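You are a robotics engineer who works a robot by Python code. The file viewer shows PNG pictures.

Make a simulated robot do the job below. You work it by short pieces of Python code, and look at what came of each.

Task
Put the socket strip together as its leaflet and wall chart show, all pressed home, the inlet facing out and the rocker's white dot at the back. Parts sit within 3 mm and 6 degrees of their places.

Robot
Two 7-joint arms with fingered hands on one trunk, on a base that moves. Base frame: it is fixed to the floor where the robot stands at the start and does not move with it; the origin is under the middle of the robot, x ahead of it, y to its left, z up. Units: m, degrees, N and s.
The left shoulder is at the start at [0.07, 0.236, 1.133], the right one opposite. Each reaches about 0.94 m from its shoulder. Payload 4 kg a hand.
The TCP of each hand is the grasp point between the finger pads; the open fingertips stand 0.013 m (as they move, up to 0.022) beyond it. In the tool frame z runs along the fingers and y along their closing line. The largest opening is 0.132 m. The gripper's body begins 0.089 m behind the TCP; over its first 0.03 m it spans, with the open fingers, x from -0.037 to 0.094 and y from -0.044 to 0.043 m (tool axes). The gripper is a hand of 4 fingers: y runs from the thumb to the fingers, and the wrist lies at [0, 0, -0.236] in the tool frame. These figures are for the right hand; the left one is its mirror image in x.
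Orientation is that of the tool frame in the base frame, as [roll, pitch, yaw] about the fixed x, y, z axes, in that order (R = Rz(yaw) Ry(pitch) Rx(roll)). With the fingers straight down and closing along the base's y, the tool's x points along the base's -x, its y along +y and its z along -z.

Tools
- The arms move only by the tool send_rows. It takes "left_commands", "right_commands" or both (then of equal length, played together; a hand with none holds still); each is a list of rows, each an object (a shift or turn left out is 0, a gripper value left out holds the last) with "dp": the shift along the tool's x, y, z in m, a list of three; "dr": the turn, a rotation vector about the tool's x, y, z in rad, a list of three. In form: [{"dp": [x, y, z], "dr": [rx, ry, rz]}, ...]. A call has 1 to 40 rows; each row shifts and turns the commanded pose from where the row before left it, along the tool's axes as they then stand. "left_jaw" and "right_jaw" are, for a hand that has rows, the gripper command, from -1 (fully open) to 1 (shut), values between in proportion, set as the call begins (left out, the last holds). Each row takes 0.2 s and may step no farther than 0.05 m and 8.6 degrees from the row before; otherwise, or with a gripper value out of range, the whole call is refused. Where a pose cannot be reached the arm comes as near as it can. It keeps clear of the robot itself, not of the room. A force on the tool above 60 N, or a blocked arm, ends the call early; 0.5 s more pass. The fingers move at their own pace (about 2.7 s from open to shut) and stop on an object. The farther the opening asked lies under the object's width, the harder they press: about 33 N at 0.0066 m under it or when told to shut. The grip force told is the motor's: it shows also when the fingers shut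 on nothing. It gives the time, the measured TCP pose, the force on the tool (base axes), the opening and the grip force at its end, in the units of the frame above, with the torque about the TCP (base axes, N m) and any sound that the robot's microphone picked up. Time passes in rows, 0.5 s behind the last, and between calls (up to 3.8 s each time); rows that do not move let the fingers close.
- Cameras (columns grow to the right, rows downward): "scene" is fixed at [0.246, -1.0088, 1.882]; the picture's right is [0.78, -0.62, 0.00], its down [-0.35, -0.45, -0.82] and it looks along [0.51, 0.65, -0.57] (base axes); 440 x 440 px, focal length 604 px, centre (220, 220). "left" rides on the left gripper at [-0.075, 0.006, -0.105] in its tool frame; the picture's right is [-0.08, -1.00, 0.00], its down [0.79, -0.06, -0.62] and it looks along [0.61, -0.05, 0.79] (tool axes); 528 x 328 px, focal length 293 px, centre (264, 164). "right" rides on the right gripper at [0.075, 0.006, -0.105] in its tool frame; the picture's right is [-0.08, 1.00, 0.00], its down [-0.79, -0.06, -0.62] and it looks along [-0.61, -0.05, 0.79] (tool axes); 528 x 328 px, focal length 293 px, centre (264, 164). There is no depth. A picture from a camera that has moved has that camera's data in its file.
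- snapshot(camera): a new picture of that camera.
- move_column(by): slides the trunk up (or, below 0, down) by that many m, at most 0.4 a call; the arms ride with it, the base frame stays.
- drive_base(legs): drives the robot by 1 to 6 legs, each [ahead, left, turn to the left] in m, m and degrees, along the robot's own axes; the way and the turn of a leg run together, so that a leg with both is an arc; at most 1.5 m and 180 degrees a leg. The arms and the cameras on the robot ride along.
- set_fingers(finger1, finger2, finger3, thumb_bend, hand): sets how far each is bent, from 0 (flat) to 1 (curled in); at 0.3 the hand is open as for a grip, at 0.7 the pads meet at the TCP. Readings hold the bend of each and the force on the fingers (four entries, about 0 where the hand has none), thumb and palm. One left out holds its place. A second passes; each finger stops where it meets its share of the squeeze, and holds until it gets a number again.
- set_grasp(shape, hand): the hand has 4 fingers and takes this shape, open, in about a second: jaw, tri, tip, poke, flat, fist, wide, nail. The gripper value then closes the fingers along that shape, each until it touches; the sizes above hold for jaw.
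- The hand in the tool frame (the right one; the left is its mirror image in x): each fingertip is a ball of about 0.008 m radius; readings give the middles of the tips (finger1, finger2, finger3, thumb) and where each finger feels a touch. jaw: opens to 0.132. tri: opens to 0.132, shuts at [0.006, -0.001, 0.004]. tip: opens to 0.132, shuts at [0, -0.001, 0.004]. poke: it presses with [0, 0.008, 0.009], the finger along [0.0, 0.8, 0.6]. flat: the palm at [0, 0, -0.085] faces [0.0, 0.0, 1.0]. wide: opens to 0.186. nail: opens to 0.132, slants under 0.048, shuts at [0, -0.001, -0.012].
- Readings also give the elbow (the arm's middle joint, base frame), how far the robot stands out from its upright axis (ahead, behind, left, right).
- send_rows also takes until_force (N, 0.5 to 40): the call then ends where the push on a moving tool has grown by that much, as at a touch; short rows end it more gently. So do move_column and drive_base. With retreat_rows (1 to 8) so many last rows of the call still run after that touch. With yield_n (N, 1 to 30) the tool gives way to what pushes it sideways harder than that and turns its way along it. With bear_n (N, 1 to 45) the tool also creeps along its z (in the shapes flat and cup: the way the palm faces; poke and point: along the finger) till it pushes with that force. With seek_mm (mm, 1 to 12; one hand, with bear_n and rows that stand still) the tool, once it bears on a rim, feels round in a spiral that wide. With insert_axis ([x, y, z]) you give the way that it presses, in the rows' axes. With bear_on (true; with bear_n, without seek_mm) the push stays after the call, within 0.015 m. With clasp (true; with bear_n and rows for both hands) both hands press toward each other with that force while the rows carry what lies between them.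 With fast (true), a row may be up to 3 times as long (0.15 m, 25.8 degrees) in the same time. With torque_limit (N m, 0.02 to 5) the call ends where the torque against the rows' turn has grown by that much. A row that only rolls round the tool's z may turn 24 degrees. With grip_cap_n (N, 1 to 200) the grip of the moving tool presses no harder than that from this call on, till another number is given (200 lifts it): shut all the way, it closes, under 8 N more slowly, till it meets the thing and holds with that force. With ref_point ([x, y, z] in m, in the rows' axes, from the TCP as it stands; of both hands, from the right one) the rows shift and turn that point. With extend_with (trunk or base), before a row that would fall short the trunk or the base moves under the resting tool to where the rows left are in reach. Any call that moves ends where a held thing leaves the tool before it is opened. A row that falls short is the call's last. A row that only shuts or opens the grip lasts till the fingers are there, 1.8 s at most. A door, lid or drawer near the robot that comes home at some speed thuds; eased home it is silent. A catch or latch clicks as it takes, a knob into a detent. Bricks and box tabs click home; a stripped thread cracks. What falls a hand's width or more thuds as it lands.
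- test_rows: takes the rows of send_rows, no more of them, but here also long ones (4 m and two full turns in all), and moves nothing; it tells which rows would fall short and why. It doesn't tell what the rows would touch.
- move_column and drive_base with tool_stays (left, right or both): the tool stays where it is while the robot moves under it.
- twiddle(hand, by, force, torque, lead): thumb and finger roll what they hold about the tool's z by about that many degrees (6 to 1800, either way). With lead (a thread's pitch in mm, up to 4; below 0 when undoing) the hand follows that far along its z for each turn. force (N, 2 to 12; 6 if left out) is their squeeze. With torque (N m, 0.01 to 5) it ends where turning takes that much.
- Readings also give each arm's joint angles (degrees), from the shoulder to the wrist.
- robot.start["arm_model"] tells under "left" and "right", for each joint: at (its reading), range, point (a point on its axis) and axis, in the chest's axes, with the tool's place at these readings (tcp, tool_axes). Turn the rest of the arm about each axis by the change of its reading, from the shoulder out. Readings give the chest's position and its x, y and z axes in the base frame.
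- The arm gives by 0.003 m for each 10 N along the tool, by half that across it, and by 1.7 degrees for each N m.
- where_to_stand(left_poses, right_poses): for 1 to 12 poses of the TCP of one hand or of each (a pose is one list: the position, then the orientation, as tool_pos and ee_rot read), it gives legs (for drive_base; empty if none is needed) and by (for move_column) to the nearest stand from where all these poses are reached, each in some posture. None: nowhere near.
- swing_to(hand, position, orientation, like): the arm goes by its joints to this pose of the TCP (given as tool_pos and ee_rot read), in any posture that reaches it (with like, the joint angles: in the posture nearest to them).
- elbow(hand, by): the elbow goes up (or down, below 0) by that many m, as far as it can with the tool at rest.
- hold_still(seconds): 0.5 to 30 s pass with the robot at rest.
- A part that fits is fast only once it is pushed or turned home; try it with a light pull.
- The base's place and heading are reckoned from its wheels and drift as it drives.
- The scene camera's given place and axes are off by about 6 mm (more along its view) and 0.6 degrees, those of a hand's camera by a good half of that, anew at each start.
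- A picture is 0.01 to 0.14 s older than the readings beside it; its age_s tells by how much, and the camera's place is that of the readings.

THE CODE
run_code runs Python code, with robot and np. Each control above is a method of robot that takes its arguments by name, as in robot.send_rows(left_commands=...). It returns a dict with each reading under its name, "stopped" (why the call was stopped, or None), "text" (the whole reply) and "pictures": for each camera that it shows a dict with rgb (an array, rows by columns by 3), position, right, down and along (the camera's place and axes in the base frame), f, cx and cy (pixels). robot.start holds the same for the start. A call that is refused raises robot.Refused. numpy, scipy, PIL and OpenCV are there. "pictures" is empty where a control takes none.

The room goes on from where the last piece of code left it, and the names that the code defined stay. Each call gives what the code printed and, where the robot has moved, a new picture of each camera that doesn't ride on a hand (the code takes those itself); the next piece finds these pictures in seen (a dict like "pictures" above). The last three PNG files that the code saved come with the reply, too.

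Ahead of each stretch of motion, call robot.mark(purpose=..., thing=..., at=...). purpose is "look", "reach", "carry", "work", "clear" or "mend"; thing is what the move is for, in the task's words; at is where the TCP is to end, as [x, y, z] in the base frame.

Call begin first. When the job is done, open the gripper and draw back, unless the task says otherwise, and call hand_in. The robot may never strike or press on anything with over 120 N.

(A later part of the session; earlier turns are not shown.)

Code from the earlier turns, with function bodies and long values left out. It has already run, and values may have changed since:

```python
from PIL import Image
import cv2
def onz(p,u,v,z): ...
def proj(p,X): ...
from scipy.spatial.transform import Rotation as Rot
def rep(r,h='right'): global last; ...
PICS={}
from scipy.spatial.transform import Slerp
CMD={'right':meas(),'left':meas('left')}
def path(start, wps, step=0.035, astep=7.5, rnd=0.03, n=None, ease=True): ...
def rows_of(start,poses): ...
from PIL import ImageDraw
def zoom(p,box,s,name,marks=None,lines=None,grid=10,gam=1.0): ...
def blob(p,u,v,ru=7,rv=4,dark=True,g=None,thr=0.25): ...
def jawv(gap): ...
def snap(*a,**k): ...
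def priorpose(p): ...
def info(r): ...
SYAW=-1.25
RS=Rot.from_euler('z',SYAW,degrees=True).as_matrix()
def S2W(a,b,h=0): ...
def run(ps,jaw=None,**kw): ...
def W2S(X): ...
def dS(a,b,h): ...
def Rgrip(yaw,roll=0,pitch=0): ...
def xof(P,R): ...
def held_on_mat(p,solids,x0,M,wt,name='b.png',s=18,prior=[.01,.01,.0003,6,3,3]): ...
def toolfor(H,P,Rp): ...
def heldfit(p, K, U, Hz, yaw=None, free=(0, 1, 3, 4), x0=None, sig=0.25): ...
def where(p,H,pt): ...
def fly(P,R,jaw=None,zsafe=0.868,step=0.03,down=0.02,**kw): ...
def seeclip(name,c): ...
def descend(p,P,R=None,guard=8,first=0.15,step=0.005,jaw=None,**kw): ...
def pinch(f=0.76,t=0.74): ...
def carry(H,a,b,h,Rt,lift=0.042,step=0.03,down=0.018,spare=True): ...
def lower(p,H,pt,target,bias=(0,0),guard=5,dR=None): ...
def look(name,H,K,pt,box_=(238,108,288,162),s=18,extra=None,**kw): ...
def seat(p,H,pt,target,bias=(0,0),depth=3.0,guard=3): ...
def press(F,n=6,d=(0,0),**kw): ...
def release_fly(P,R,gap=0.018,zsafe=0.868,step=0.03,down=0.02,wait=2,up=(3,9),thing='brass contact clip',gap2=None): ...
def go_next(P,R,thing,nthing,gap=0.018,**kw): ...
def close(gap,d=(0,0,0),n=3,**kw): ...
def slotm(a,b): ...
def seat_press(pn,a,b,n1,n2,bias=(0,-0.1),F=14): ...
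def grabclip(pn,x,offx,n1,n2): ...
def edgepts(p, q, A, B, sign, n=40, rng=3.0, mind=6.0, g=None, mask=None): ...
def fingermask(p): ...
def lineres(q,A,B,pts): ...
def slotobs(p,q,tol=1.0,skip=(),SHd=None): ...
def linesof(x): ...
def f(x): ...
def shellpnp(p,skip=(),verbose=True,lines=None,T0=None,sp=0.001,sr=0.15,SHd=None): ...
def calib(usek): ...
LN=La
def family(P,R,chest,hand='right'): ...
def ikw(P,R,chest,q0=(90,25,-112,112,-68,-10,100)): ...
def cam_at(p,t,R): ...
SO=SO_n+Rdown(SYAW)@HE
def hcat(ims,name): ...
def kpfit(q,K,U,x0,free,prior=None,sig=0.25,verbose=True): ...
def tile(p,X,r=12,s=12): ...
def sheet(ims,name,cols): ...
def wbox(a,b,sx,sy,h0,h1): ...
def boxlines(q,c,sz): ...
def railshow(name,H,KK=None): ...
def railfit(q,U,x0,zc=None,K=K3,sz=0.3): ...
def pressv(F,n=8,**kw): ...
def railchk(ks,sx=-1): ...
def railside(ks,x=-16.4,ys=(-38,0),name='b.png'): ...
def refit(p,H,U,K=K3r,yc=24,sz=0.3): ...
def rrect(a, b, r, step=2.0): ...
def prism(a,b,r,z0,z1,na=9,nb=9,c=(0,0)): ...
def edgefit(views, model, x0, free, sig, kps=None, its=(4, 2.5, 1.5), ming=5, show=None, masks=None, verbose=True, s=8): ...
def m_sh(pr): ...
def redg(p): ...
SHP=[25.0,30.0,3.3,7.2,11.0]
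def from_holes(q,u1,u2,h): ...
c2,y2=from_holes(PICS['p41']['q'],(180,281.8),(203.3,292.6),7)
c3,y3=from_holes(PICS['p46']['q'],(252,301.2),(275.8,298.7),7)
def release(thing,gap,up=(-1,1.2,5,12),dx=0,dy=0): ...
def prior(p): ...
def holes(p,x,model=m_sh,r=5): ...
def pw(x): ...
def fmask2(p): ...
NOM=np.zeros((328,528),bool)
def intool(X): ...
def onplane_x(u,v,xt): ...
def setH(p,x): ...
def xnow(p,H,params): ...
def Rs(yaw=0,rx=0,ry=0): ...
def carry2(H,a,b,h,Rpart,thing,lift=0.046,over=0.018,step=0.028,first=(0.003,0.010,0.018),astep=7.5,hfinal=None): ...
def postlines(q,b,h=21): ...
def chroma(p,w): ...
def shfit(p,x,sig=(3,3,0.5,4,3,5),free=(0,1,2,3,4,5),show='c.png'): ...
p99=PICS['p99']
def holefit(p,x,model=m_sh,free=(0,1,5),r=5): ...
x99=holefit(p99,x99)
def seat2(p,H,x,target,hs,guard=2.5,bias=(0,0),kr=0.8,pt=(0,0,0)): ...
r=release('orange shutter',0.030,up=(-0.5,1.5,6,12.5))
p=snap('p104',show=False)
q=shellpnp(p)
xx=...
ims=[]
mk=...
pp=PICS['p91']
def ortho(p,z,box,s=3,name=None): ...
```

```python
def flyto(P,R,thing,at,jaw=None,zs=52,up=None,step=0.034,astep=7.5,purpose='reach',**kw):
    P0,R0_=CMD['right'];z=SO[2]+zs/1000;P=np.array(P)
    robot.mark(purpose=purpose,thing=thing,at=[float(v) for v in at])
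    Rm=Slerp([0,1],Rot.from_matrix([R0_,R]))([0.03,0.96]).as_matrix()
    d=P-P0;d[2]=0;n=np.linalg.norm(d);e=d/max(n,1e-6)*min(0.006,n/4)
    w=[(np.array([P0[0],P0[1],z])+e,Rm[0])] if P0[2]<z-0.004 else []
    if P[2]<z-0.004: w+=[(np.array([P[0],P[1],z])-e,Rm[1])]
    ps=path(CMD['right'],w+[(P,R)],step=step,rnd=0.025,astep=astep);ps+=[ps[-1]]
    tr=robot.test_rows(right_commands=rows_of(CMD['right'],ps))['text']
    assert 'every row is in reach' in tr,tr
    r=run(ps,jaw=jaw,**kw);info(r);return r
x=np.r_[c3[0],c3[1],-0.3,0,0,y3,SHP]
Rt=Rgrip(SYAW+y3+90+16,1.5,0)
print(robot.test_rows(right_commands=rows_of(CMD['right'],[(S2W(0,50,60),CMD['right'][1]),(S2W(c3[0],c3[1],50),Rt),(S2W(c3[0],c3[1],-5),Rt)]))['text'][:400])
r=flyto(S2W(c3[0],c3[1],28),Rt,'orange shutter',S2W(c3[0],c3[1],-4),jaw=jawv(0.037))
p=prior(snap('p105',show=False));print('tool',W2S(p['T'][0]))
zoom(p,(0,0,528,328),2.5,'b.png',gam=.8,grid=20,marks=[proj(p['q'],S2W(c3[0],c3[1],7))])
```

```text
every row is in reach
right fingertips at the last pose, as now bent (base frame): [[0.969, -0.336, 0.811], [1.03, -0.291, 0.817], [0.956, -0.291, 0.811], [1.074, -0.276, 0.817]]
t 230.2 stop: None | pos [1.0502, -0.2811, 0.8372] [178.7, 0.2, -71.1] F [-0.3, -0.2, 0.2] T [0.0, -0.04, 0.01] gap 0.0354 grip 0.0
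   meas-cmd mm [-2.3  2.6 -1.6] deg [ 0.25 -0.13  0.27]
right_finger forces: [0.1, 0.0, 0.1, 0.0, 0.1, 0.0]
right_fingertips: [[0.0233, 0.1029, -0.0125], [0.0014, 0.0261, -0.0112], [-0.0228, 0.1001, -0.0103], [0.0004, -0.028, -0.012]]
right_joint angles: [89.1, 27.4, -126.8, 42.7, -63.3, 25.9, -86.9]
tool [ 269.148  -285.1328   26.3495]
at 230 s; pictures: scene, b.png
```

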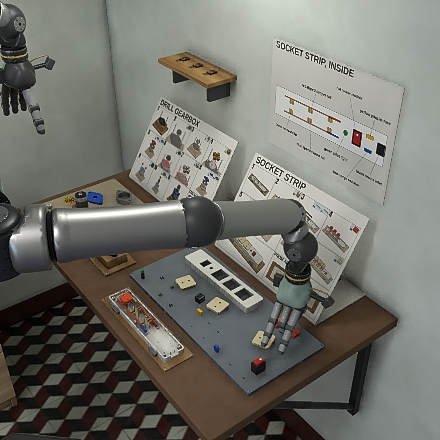

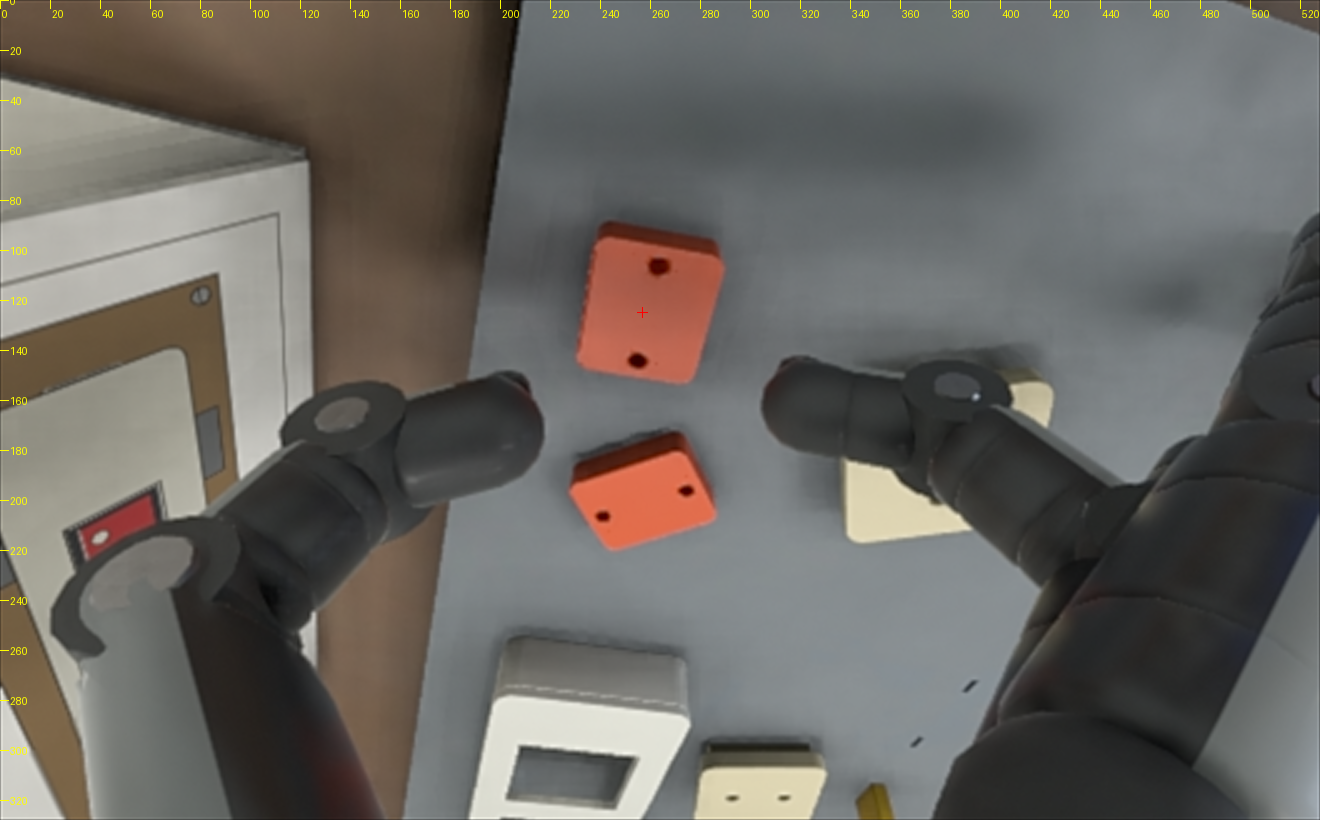

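```python
def shloc(p,x):
    x=holefit(p,x);return edgefit([p],m_sh,x,[0,1,2,5],[3,3,1.0,5],kps=[holes(p,x)],masks=[NOM],its=(2.5,1.5))
x=shloc(p,x);Pp,Rp=pw(x)
xs2=shloc(p,np.r_[c2[0],c2[1],x[2],0,0,y2,SHP])
Rt=Rgrip(SYAW+x[5]+90+14,1.5,0)
r=descend(p,Pp+[0,0,-0.0038]+Rt@np.array([0,0.0008,0]),Rt,guard=3)
p=prior(snap('p106',show=False));print('tool',W2S(p['T'][0]))
x=shloc(p,x);t,R=p['T'];print('part in tool',(R.T@(pw(x)[0]-t)*1000).round(2))
zoom(p,(60,60,460,260),3.5,'b.png',gam=.7)
```

```text
holefit [ 269.98 -287.12   -0.3     0.      0.      4.08] res [ 0.02 -0.1  -0.02  0.12]
edgefit [269.98, -287.19, -0.31, 0.0, 0.0, 4.08, 25.0, 30.0, 3.3, 7.2, 11.0] n [62] med px 0.1
holefit [ 257.41 -235.97   -0.31    0.      0.    -52.03] res [-0.82  0.44  0.84 -0.56]
edgefit [257.47, -236.96, 0.43, 0.0, 0.0, -51.82, 25.0, 30.0, 3.3, 7.2, 11.0] n [71] med px 0.15
t 232.0 stop: None | pos [1.0507, -0.2859, 0.8088] [178.5, -0.2, -73.5] F [0.6, -0.6, 2.3] T [0.03, -0.03, 0.02] gap 0.0354 grip 0.0
   meas-cmd mm [-1.8  0.2  0.4] deg [ 0.04 -0.22 -0.06]
right_finger forces: [0.1, 0.0, 0.0, 0.0, 1.9, 0.0]
right_fingertips: [[0.0233, 0.1029, -0.0125], [0.0014, 0.0261, -0.0112], [-0.0228, 0.1001, -0.0103], [0.0004, -0.028, -0.012]]
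right_touch: [-, -, -, [-0.0003, -0.0282, -0.0029]]
right_joint angles: [84.8, 24.3, -128.2, 35.7, -61.1, 28.4, -86.1]
tool [ 270.2997 -289.8362   -2.0073]
holefit [ 270.54 -287.94   -0.31    0.      0.      4.13] res [-0.01  0.07  0.01 -0.09]
edgefit [270.69, -288.56, 0.48, 0.0, 0.0, 4.09, 25.0, 30.0, 3.3, 7.2, 11.0] n [62] med px 0.11
part in tool [-1.09 -0.7  -2.5 ]
at 232 s; pictures: scene, b.png
```

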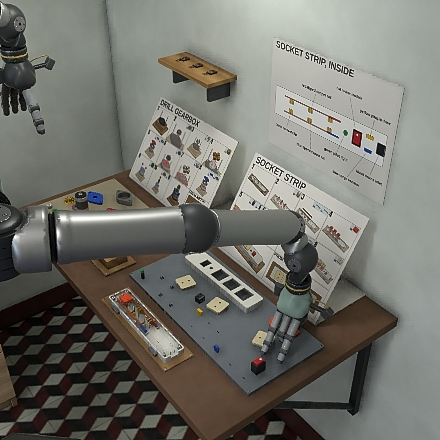

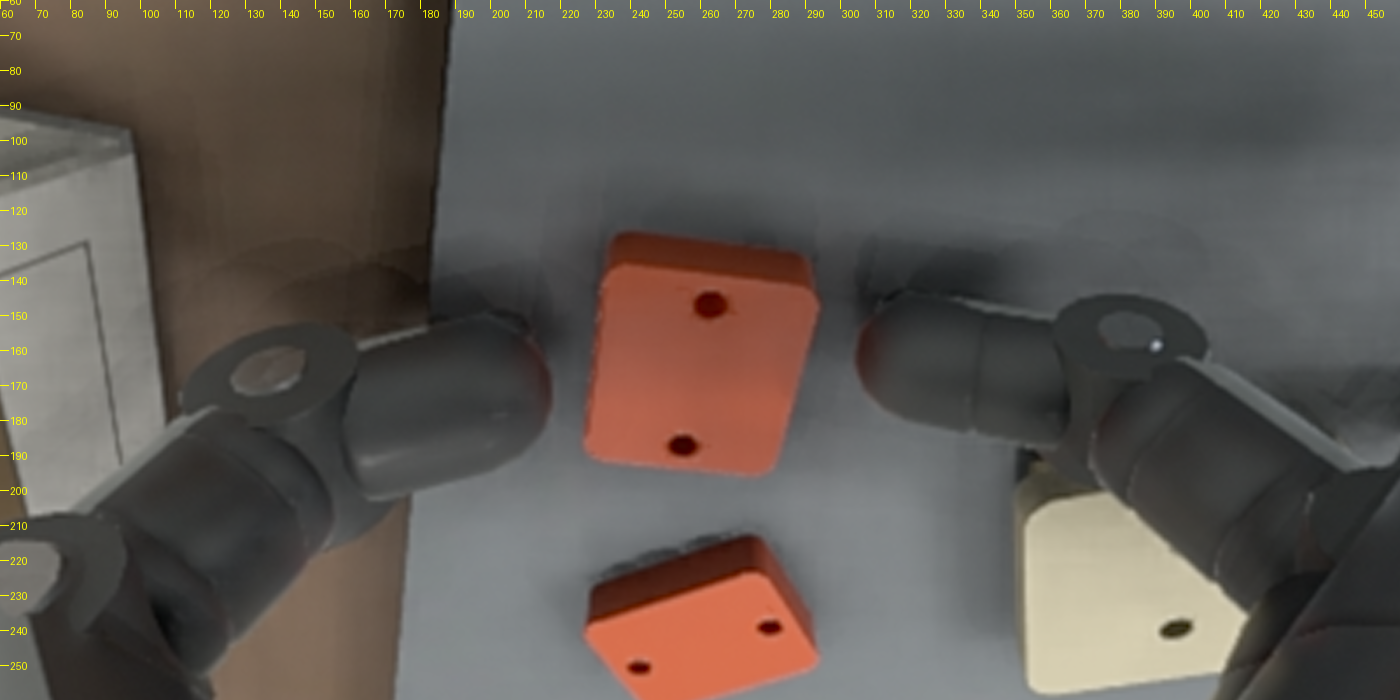

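```python
def nailshut(dtool=(0,0,0),n=5,cap=5):
    P0,R0_=CMD['right'];r=run([(P0+R0_@np.array(dtool)/1000,R0_)]*n,jaw=1,grip_cap_n=cap);info(r);print(r['right_bend']);return r
r=nailshut((-0.8,0,0.8))
p=prior(snap('p107',show=False));print('tool',W2S(p['T'][0]))
zoom(p,(60,60,460,260),3.5,'b.png',gam=.7)
```

```text
t 233.5 stop: None | pos [1.049, -0.2867, 0.8073] [178.3, -0.1, -73.4] F [-0.4, -0.8, 3.0] T [-0.05, 0.2, 0.02] gap 0.0215 grip 5.0
   meas-cmd mm [-3.3 -1.4 -0.3] deg [0.08 0.   0.04]
right_mean force: [0.29, 0.05, 2.49]
right_finger forces: [1.2, 3.5, 1.3, 0.0, 4.2, 0.0]
right_fingertips: [[0.0228, 0.0966, -0.0078], [0.0007, 0.0169, -0.0105], [-0.024, 0.0968, -0.0069], [-0.0001, -0.022, -0.0128]]
right_touch: [[0.0232, 0.0956, 0.0003], [0.0009, 0.011, -0.0107], [-0.0234, 0.0962, -0.0009], [-0.0018, -0.0158, -0.0105]]
right_joint angles: [84.7, 24.2, -128.4, 35.6, -61.3, 28.5, -86.1]
[0.08, 0.7, 0.08, 0.5]
tool [ 268.5595 -290.9835   -3.4454]
at 233 s; pictures: scene, b.png
```

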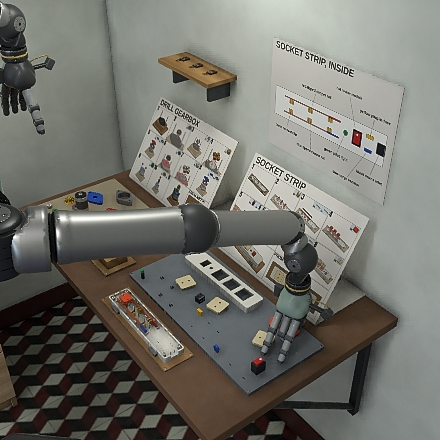

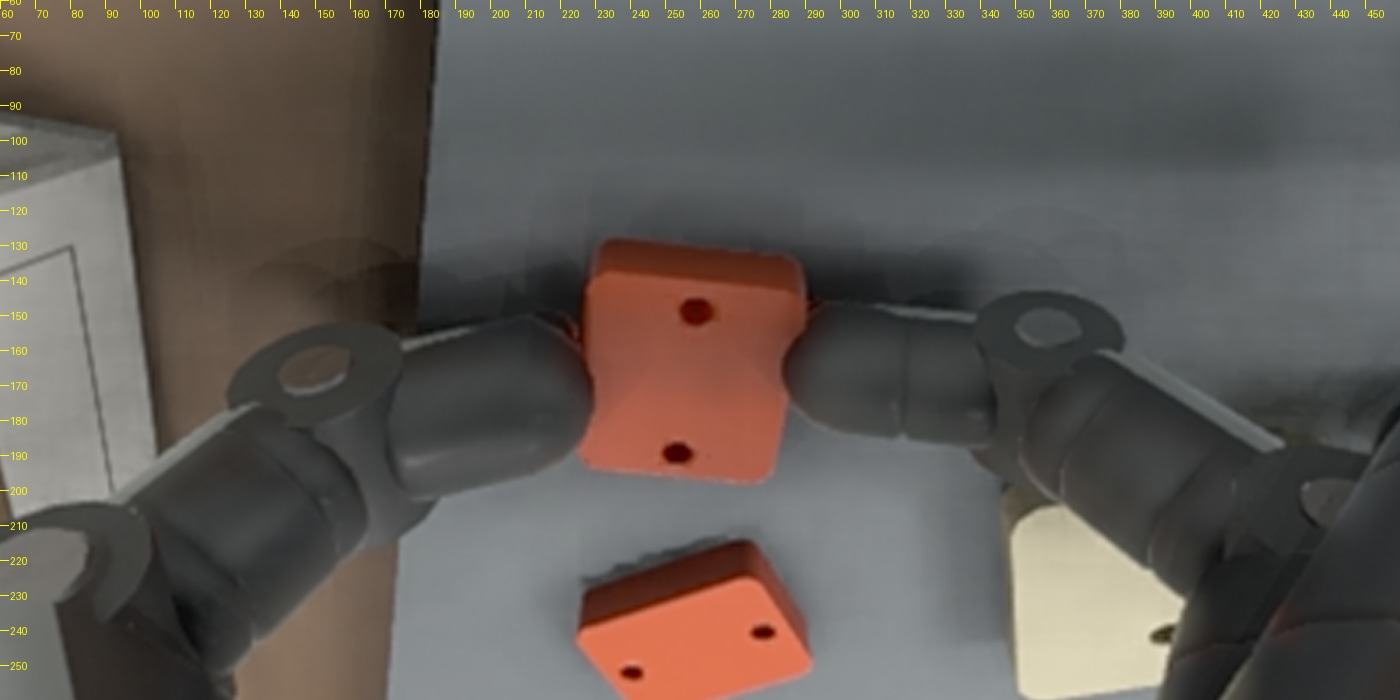

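```python
def carry2(H,a,b,h,Rpart,thing,lift=0.046,over=0.018,step=0.032,first=((0,0,3),(0,0,10),(0,0,18)),astep=7.5,hfinal=None,test=True):
    Pt,Rt=toolfor(H,S2W(a,b,h),Rpart);P0,R0_=CMD['right']
    robot.mark(purpose='carry',thing=thing,at=[float(v) for v in Pt-[0,0,(h-(hfinal if hfinal is not None else h))/1000]])
    zs=max(P0[2]+lift,Pt[2]+over)
    ps=[(P0+dS(*d),R0_) for d in first];P1=ps[-1][0]
    ps+=path(ps[-1],[((P1[0],P1[1],zs),R0_),((Pt[0],Pt[1],zs),Rt),(Pt,Rt)],step=step,rnd=0.018,astep=astep);ps+=[ps[-1]]
    tr=robot.test_rows(right_commands=rows_of(CMD['right'],ps))['text']
    assert 'every row is in reach' in tr,tr
    r=run(ps);info(r);return r
c,yw=from_holes(p['q'],blob(p,259,149,6,5,g=redg(p)),blob(p,253.5,189.5,6,5,g=redg(p)),7)
x=shloc(p,np.r_[c[0],c[1],-0.3,0,0,yw,SHP]);H=setH(p,x);print(H[0]*1000)
r=carry2(H,0.8,0.5,27,Rs(0),'orange shutter',hfinal=14.5,first=((0,0,3),(-1,-3,10),(-2,-5,19)),lift=0.05)
p=snap('p108',show=False);q=shellpnp(p);print('tool',W2S(p['T'][0]))
x=xnow(p,H,SHP);print(x[:6].round(2));x=holefit(p,x)
L=sum([postlines(q,b) for b in(-61,-39,-11)],[])+[[proj(q,S2W(*(a+(b-a)*t))) for t in np.linspace(0.4 if k[:3]!='end' else 0,1,10)] for k,(a,b,s_) in LN.items()]
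zoom(p,(100,0,420,300),3.5,'b.png',gam=.7,lines=L)
```

```text
[ 270.  -288.9    7. ] yaw 6.6 dist 22.1
holefit [ 269.97 -288.87   -0.3     0.      0.      6.62] res [-0.01  0.07  0.01 -0.09]
edgefit [270.08, -289.53, 0.47, 0.0, 0.0, 6.32, 25.0, 30.0, 3.3, 7.2, 11.0] n [57] med px 0.27
[-0.9156 -1.7808 -3.9667]
t 238.7 stop: None | pos [0.7847, 0.0103, 0.833] [178.5, 0.1, -79.6] F [0.5, 0.2, 0.7] T [-0.02, 0.0, -0.02] gap 0.0202 grip 5.2
   meas-cmd mm [-2.1  1.2 -0.9] deg [ 0.2  -0.1   0.09]
right_finger forces: [0.0, 4.0, 0.1, 0.1, 3.9, 0.1]
right_fingertips: [[0.023, 0.0832, 0.0013], [0.0007, 0.0169, -0.0105], [-0.0229, 0.0926, -0.0038], [-0.0001, -0.022, -0.0128]]
right_touch: [-, [0.0022, 0.0105, -0.0098], -, [-0.0014, -0.0149, -0.0097]]
right_joint angles: [88.9, 25.5, -114.0, 115.3, -68.2, -9.8, -12.1]
loc: slots [] edges {'backOut': 19, 'backIn': 11, 'frontIn': 8, 'matTop': 14, 'endOutL': 8, 'endInL': 8} med res 0.23 corr [ 0.34 -0.03 -1.11 -0.11  0.01  0.17]
tool [-2.0662 -0.2939 21.083 ]
[-0.41  0.99 25.    0.15 -0.08  0.27]
holefit [-0.43  0.11 25.    0.15 -0.08  1.57] res [ 0.03 -0.45 -0.03  0.56]
at 239 s; pictures: scene, b.png
```

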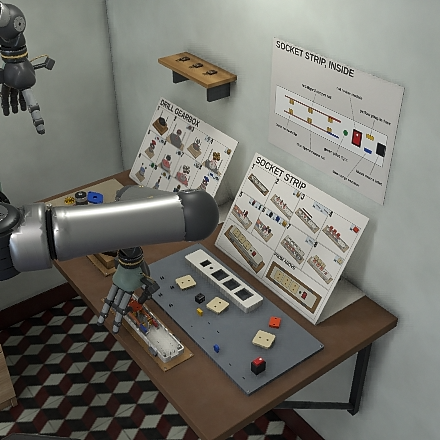

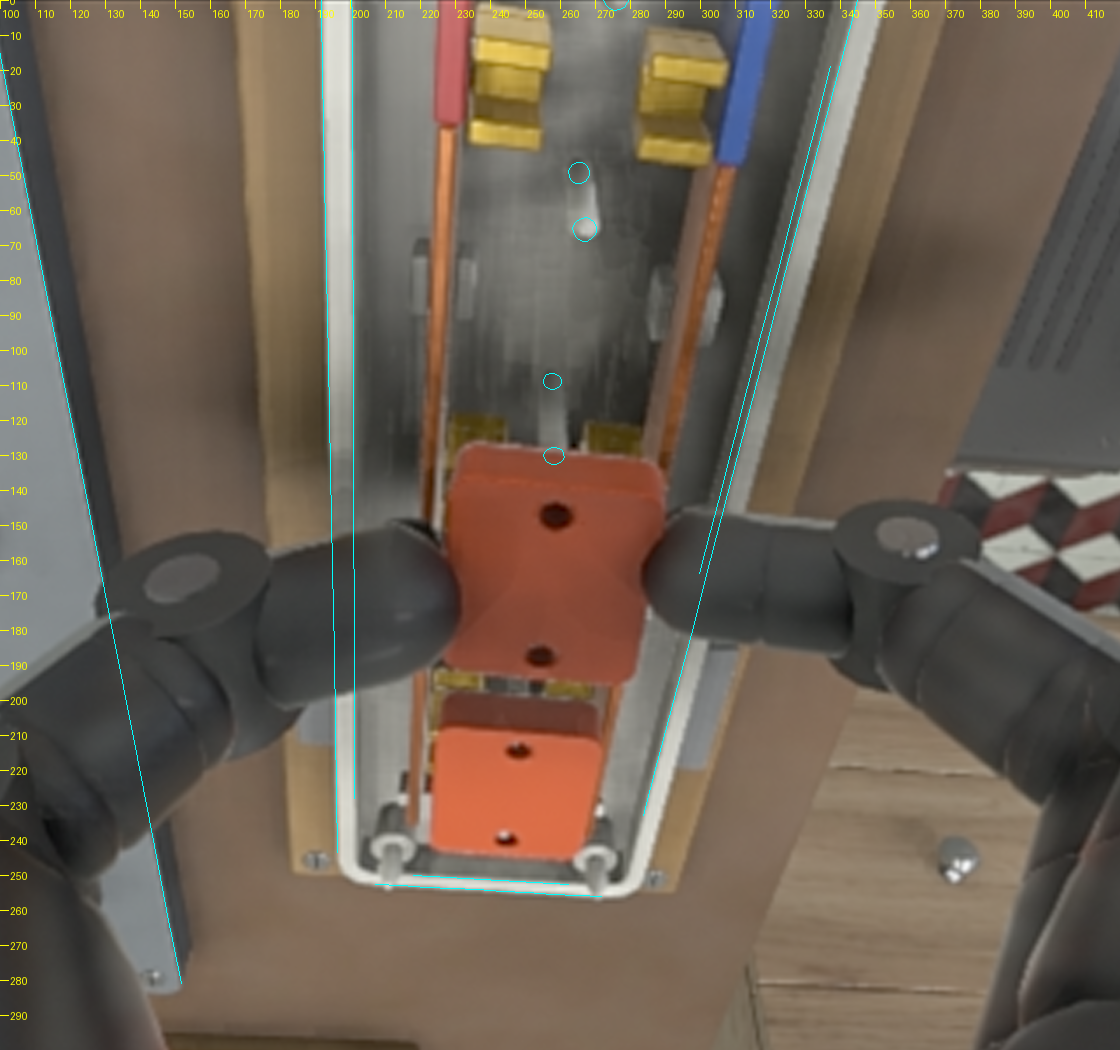

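```python
xa=holefit(p,x,free=(0,1,2,5))
xb=edgefit([p],m_sh,xa,(0,1,2,3,4,5),(3,3,2,4,3,3),kps=[holes(p,xa)],masks=[NOM],its=(1.5,1.2),show='a.png')
xc=shfit(p,xa,sig=(3,3,2,4,3,3))
pp=PICS['p100'];Hs=setH(p99,x99);xx=xnow(pp,Hs,SHP);print('sh1 ref',xx[:6].round(2));holefit(pp,xx,free=(0,1,2,5));_=edgefit([pp],m_sh,xx,(0,1,2,3,4,5),(3,3,2,4,3,3),kps=[holes(pp,xx)],masks=[NOM],its=(1.5,1.2))
```

```text
holefit [-0.65  1.97 22.58  0.15 -0.08  1.52] res [ 0. -0. -0.  0.]
edgefit [-1.02, 1.97, 22.63, 0.41, 2.85, 1.52, 25.0, 30.0, 3.3, 7.2, 11.0] n [43] med px 0.28
edgefit [-1.04, 1.59, 22.88, 2.27, 3.46, 1.61, 25.0, 30.0, 3.3, 7.2, 11.0] n [51] med px 0.19
sh1 ref [-0.55 49.31 28.3  -0.59  0.44  0.09]
holefit [-0.47 49.71 27.41 -0.59  0.44  0.02] res [-0. -0.  0.  0.]
edgefit [-0.81, 50.18, 27.74, 1.85, 3.74, 0.54, 25.0, 30.0, 3.3, 7.2, 11.0] n [57] med px 0.38
at 239 s; pictures: a.png, c.png
```

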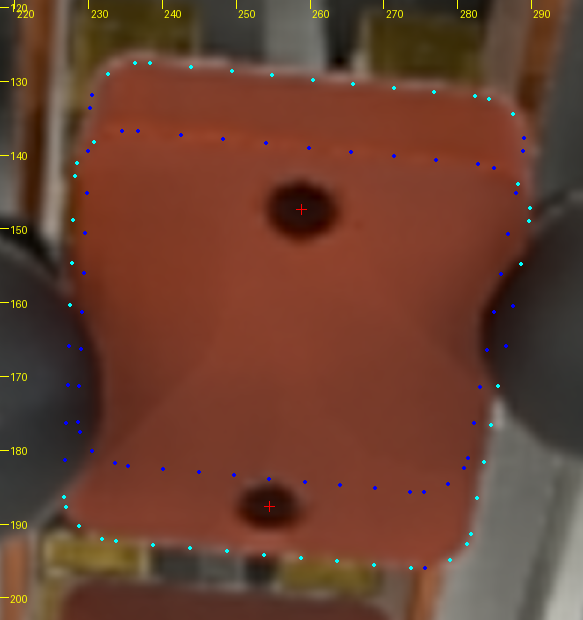

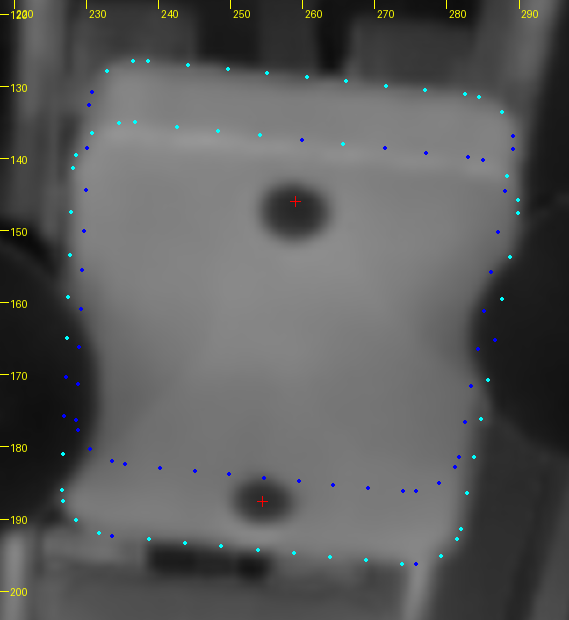

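```python
x=xnow(p,H,SHP);x=holefit(p,x,free=(0,2,5));H=setH(p,x)
r=seat2(p,H,x,(0,0),(0,0.6,1.5,2.5,3.5,5,6.5,8,9.5,10.5),guard=2.5,bias=(0,0.2))
p=snap('p109',show=False);q=shellpnp(p);print('tool',W2S(p['T'][0]))
x=xnow(p,H,SHP);print(x[:6].round(2))
mk=[proj(q,S2W(0,b,h)) for b in(-11,11) for h in(21.7,25)]
zoom(p,(190,80,330,210),8,'b.png',gam=.7,marks=mk)
```

```text
holefit [-0.53  0.99 23.84  0.15 -0.08  1.55] res [ 0.02 -0.27 -0.01  0.25]
shift [ 0.53 -0.79] [-0.12  0.07 -1.55]
t 241.3 stop: stopped in row 10 (right hand): the force on the tool changed by as much as was asked; the commanded pose now lies on the row's line, as far along as the tool got | pos [0.786, 0.0075, 0.8253] [178.5, 0.0, -81.0] F [0.6, -0.4, 1.7] T [-0.01, -0.02, 0.01] gap 0.0202 grip 4.7
   meas-cmd mm [-1.2 -0.8  1.9] deg [ 0.22 -0.19  0.24]
right_finger forces: [0.0, 4.3, 0.0, 0.1, 4.9, 0.1]
right_fingertips: [[0.023, 0.0832, 0.0013], [0.0007, 0.0169, -0.0105], [-0.0229, 0.0926, -0.0038], [-0.0001, -0.022, -0.0128]]
right_touch: [-, [0.001, 0.011, -0.0106], -, [-0.002, -0.0148, -0.0095]]
right_joint angles: [87.9, 25.5, -114.4, 114.3, -67.7, -10.6, -11.8]
stopped in row 10 (right hand): the force on the tool changed by as much as was asked; the commanded pose now lies on the row's line, as far along as the tool got
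loc: slots [] edges {'backOut': 21, 'backIn': 12, 'frontIn': 10, 'matTop': 15, 'endOutL': 7, 'endInL': 8} med res 0.24 corr [ 0.99 -0.06 -1.48 -0.06  0.12  0.16]
tool [-0.5544 -1.9116 12.562 ]
[ 1.01 -0.67 15.32  0.07 -0.02  0.17]
at 241 s; pictures: scene, b.png
```

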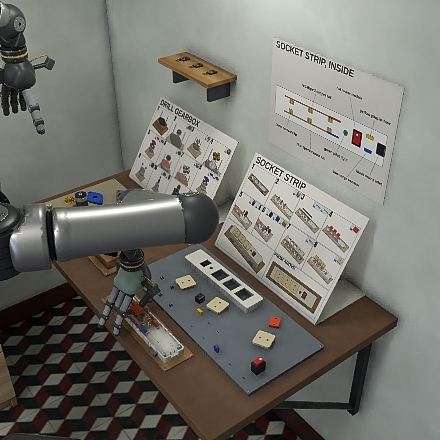

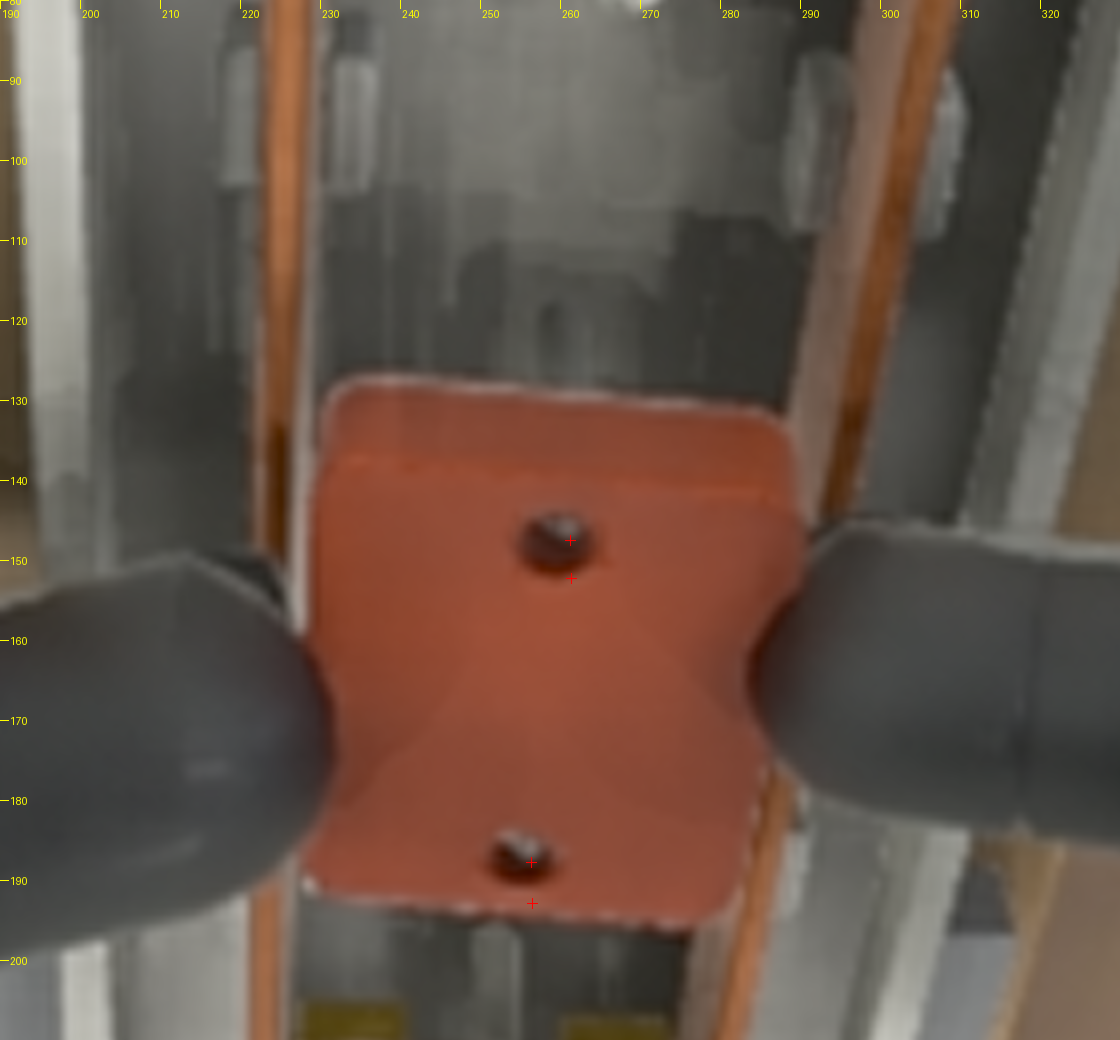

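```python
robot.mark(purpose='work',thing='orange shutter',at=[float(v) for v in S2W(-0.5,-1,11)])
r=press(9,4,d=(-0.5,0));assert not r['stopped']
r=release('orange shutter',0.031,up=(-0.5,1.5,6,12.5));assert not r['stopped']
p=snap('p110',show=False);q=shellpnp(p)
xx=holefit(p,np.r_[0,0,15,0,0,0,SHP],free=(0,2,3,5),r=4)
zoom(p,(190,60,330,260),5,'a.png',gam=.7,marks=[proj(q,S2W(0,b,21.7)) for b in(-11,11,39,61)])
x=xs2.copy();Rt=Rgrip(SYAW+x[5]+90+5,1.0,0)
r=flyto(S2W(x[0]+1.5,x[1]-1,28),Rt,'orange shutter',S2W(x[0],x[1],-3),jaw=jawv(0.036))
p=prior(snap('p111',show=False));print('tool',W2S(p['T'][0]))
zoom(p,(0,0,528,328),2.5,'b.png',gam=.8,grid=20,marks=[proj(p['q'],S2W(x[0],x[1],7))])
```

```text
t 242.2 stop: None | pos [0.7847, 0.0089, 0.8212] [178.5, 0.0, -81.0] F [0.1, -1.9, 8.5] T [-0.02, 0.01, -0.01] gap 0.0222 grip 5.1
   meas-cmd mm [-2.   0.6 -4.1] deg [ 0.22 -0.19  0.24]
right_mean force: [0.59, -0.78, 6.62]
right_finger forces: [0.0, 8.8, 0.0, 0.1, 6.8, 0.0]
right_fingertips: [[0.0237, 0.0833, 0.0018], [0.0001, 0.0173, -0.0119], [-0.0229, 0.0926, -0.0038], [-0.0003, -0.021, -0.0127]]
right_touch: [-, [0.0012, 0.0123, -0.0083], -, [-0.0032, -0.0142, -0.0103]]
right_joint angles: [87.6, 25.3, -114.4, 114.0, -67.6, -10.7, -11.9]
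t 243.5 stop: None | pos [0.7863, 0.008, 0.8329] [178.3, 0.0, -80.9] F [0.2, -1.0, 0.4] T [0.02, -0.01, 0.02] gap 0.0294 grip 0.2
   meas-cmd mm [-0.4 -0.3 -0.8] deg [0.18 0.   0.34]
right_finger forces: [0.0, 0.1, 0.1, 0.0, 0.0, 0.0]
right_fingertips: [[0.023, 0.092, -0.0028], [-0.0007, 0.0227, -0.011], [-0.0229, 0.0956, -0.0049], [-0.0011, -0.0256, -0.013]]
right_joint angles: [88.8, 25.8, -113.6, 115.4, -68.7, -9.7, -10.9]
loc: slots [] edges {'backOut': 20, 'backIn': 11, 'frontIn': 9, 'matTop': 15, 'endOutL': 8, 'endInL': 8} med res 0.24 corr [ 0.52  0.3  -0.41 -0.06  0.01  0.13]
holefit [-0.19  0.   14.75 -1.6   0.    0.83] res [ 0. -0. -0.  0.]
t 247.4 stop: None | pos [1.0419, -0.2343, 0.84] [179.2, 0.4, -138.3] F [-0.2, 0.4, -0.1] T [0.01, -0.01, -0.01] gap 0.0345 grip 0.0
   meas-cmd mm [ 0.5 -0.6  1.2] deg [ 0.12 -0.43 -0.23]
right_finger forces: [0.0, 0.0, 0.1, 0.1, 0.0, 0.0]
right_fingertips: [[0.0229, 0.1024, -0.0122], [0.0005, 0.0266, -0.0111], [-0.0221, 0.1029, -0.0127], [0.0007, -0.027, -0.0133]]
right_joint angles: [87.4, 30.6, -113.7, 51.4, -68.4, 14.3, -17.5]
tool [ 259.9822 -238.3042   30.2289]
at 247 s; pictures: scene, a.png, b.png
```

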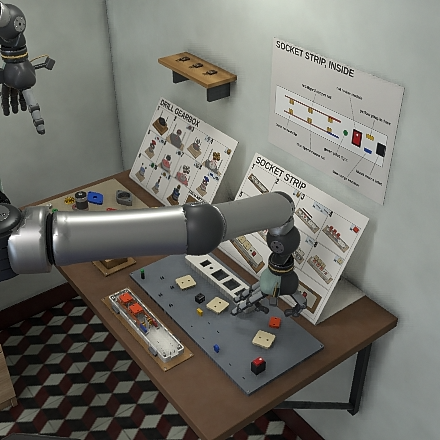

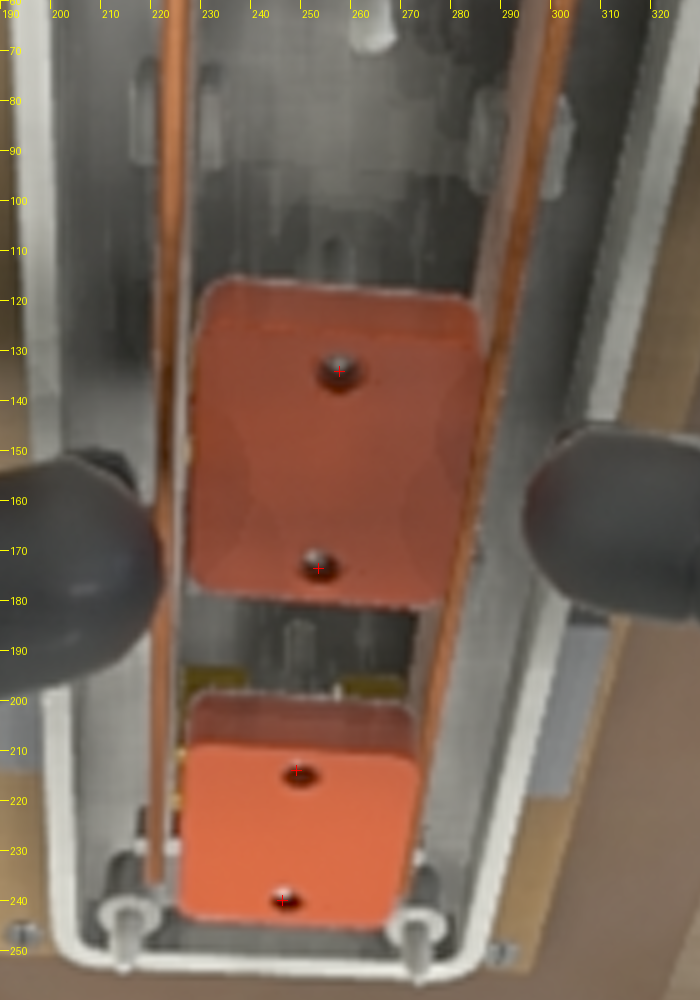

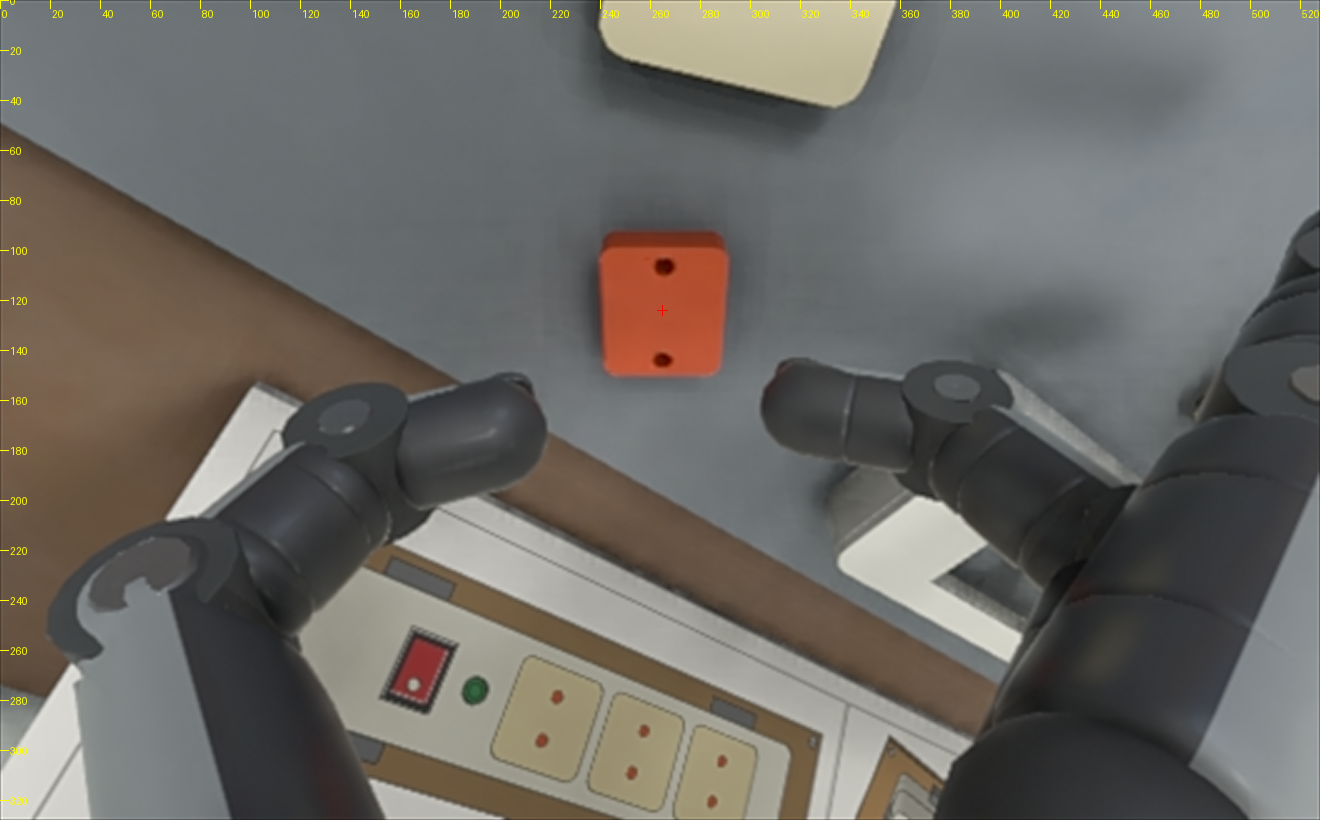

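```python
x=shloc(p,x);Pp,Rp=pw(x)
print('cover foot',[W2S(onz(p['q'],u,v,SO[2]-.0003)).round(1) for u,v in[(400,148),(425,165),(455,190),(345,185),(332,200)]])
Rt=Rgrip(SYAW+x[5]+90+7,1.0,0);G=Pp+[0,0,-0.0036]+Rt@np.array([0,0.0008,0])
print([W2S(G+Rt@np.array(f)).round(1) for f in[(-0.023,0.103,-0.012),(-0.023,0.096,-0.007),(-0.023,0.083,0.002)]])
r=descend(p,G,Rt,guard=3)
p=prior(snap('p112',show=False));print('tool',W2S(p['T'][0]))
x=shloc(p,x);t,R=p['T'];pit=R.T@(pw(x)[0]-t)*1000;print('part in tool',pit.round(2))
zoom(p,(60,60,528,260),3,'b.png',gam=.7)
```

```text
holefit [ 257.99 -236.26    0.43    0.      0.    -52.19] res [ 0.   -0.07 -0.    0.09]
edgefit [258.23, -236.12, 0.03, 0.0, 0.0, -52.05, 25.0, 30.0, 3.3, 7.2, 11.0] n [61] med px 0.1
cover foot [array([ 225.3, -163.3,   -0.3]), array([ 223.4, -140.7,   -0.3]), array([ 223.2, -106.8,   -0.3]), array([ 264.1, -166.7,   -0.3]), array([ 278.4, -163.4,   -0.3])]
[array([ 201.3, -146.6,   10.2]), array([ 206.2, -151.5,    5.1]), array([ 215.3, -160.5,   -4.1])]
t 249.5 stop: None | pos [1.0364, -0.23, 0.8062] [178.6, 0.2, -136.3] F [0.9, 0.0, 2.5] T [-0.02, -0.04, 0.03] gap 0.0346 grip 0.1
   meas-cmd mm [-2.7  0.9  1.2] deg [ 0.58 -0.23 -0.12]
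right_finger forces: [0.1, 0.0, 0.0, 0.1, 2.3, 0.0]
right_fingertips: [[0.0229, 0.1024, -0.0122], [0.0005, 0.0266, -0.0111], [-0.0221, 0.1029, -0.0127], [0.0007, -0.027, -0.0133]]
right_touch: [-, -, -, [0.0004, -0.0277, -0.0037]]
right_joint angles: [83.8, 28.8, -114.4, 48.4, -65.5, 14.8, -19.6]
tool [ 253.7768 -234.7759   -4.4513]
holefit [ 255.27 -237.01    0.03    0.      0.    -52.09] res [ 0.01 -0.22 -0.    0.28]
edgefit [255.95, -236.56, -0.98, 0.0, 0.0, -52.04, 25.0, 30.0, 3.3, 7.2, 11.0] n [61] med px 0.1
part in tool [-0.29 -2.72 -3.54]
at 250 s; pictures: scene, b.png
```

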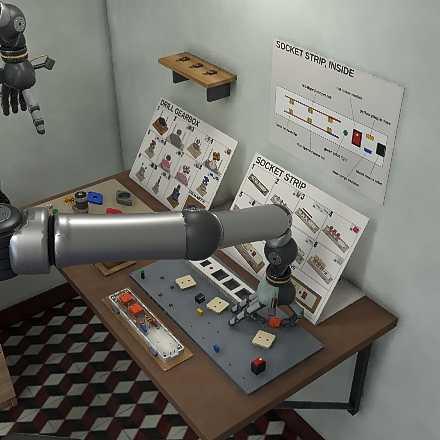

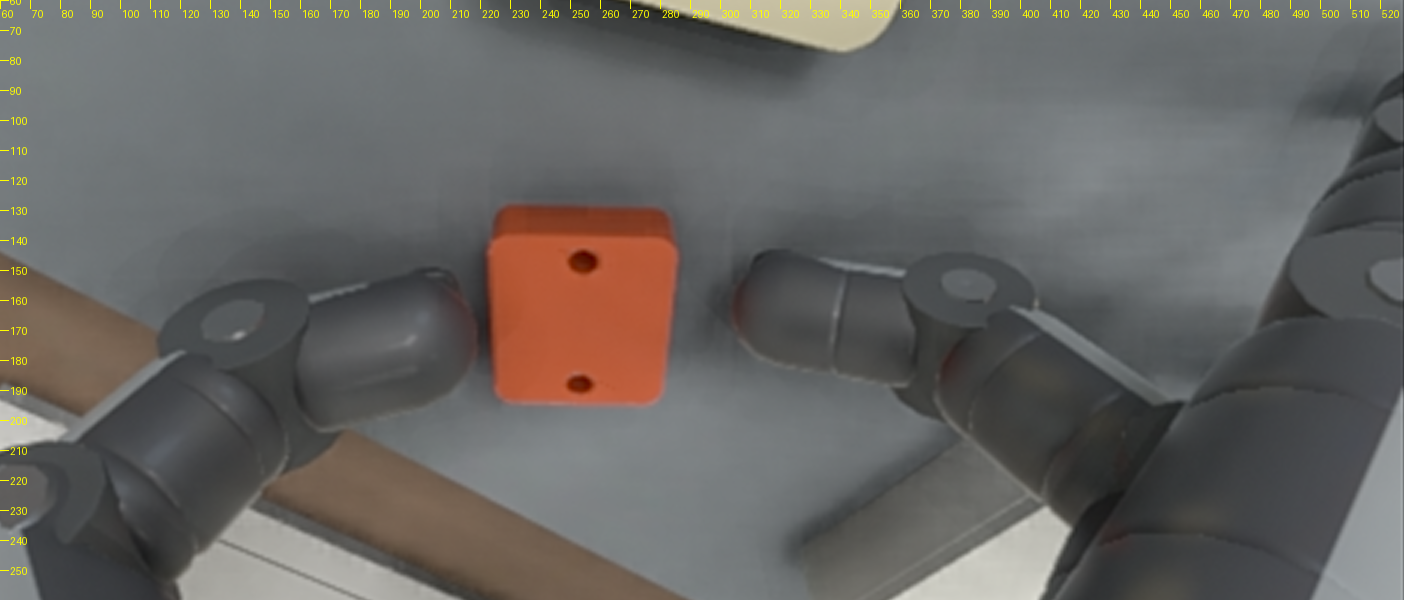

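```python
r=nailshut((0,0,0.3));assert not r['stopped']
p=prior(snap('p113',show=False))
zoom(p,(150,100,400,220),4,'a.png',gam=.7)
x=shloc(p,x);H=setH(p,x);print(H[0]*1000)
ff=last['right_finger forces'];assert ff[1]>2 and ff[4]>2
r=carry2(H,1.0,-50.3,27.5,Rs(0),'orange shutter',hfinal=14.5,first=((-0.5,0,3),(-3,-1,10),(-6,-2,19)),lift=0.05)
p=snap('p114',show=False);q=shellpnp(p);print('tool',W2S(p['T'][0]))
x=xnow(p,H,SHP);print(x[:6].round(2));xa=holefit(p,x);xa=holefit(p,x,free=(0,2,5));xa=holefit(p,x,free=(0,1,2,5))
L=sum([postlines(q,b) for b in(-61,-39)],[])+[[proj(q,S2W(*(a+(b-a)*t))) for t in np.linspace(0.2 if k[:3]!='end' else 0,1,10)] for k,(a,b,s_) in LN.items()]
for sx in(-1,1): L+=boxlines(q,(sx*15.5,-76.4,0),(7,2.5,6))
zoom(p,(100,0,420,300),3.5,'b.png',gam=.7,lines=L)
```

```text
t 251.2 stop: None | pos [1.0361, -0.2295, 0.8072] [178.1, 0.1, -136.2] F [-2.1, 2.0, 4.6] T [0.25, 0.24, -0.01] gap 0.0216 grip 4.9
   meas-cmd mm [-3.   1.4  2.5] deg [ 0.87  0.19 -0.02]
right_mean force: [-0.2, -0.02, 3.06]
right_finger forces: [2.1, 3.4, 1.5, 0.0, 3.4, 0.1]
right_fingertips: [[0.0231, 0.0954, -0.0059], [0.0007, 0.017, -0.012], [-0.0229, 0.0967, -0.0066], [0.0, -0.022, -0.0131]]
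right_touch: [[0.0227, 0.0949, -0.0005], [0.0012, 0.0109, -0.0118], [-0.0231, 0.095, 0.0014], [-0.001, -0.0158, -0.0107]]
right_joint angles: [83.8, 28.5, -114.5, 47.6, -65.7, 15.6, -20.1]
[0.08, 0.71, 0.08, 0.51]
holefit [ 256.96 -233.52   -0.98    0.      0.    -50.51] res [ 0.    0.36 -0.   -0.45]
edgefit [255.98, -234.37, 0.66, 0.0, 0.0, -50.8, 25.0, 30.0, 3.3, 7.2, 11.0] n [57] med px 0.41
[-0.9267 -1.5335 -3.5424]
t 255.3 stop: None | pos [0.7828, -0.0424, 0.8369] [178.2, 0.3, -85.5] F [0.0, 0.7, -0.8] T [0.02, -0.02, 0.03] gap 0.0196 grip 5.2
   meas-cmd mm [-3.2 -0.9  2.1] deg [ 0.12 -0.05 -0.13]
right_finger forces: [0.0, 4.0, 0.1, 0.0, 3.8, 0.0]
right_fingertips: [[0.0233, 0.0913, -0.0029], [-0.0002, 0.0178, -0.01], [-0.0227, 0.0924, -0.0026], [0.0002, -0.0218, -0.0132]]
right_touch: [-, [0.0008, 0.0109, -0.0101], -, [-0.0014, -0.0138, -0.0098]]
right_joint angles: [89.8, 34.7, -114.8, 119.1, -68.0, -10.2, -12.1]
loc: slots ['plF', 'plB'] edges {'backOut': 30, 'backIn': 21, 'frontIn': 22, 'matTop': 23, 'endOutL': 8, 'endInL': 8} med res 0.24 corr [ 0.58  0.07 -1.11 -0.24  0.06  0.1 ]
tool [ -2.3502 -51.8157  25.1935]
[ -0.8  -50.73  28.69  -0.07   0.03  -0.  ]
holefit [ -1.31 -51.52  28.69  -0.07   0.03   0.94] res [-0.   -0.27  0.01  0.33]
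holefit [ -1.34 -50.73  27.66  -0.07   0.03   0.94] res [-0.   -0.09  0.    0.08]
holefit [ -1.35 -50.4   27.24  -0.07   0.03   0.94] res [ 0. -0. -0.  0.]
at 255 s; pictures: scene, a.png, b.png
```

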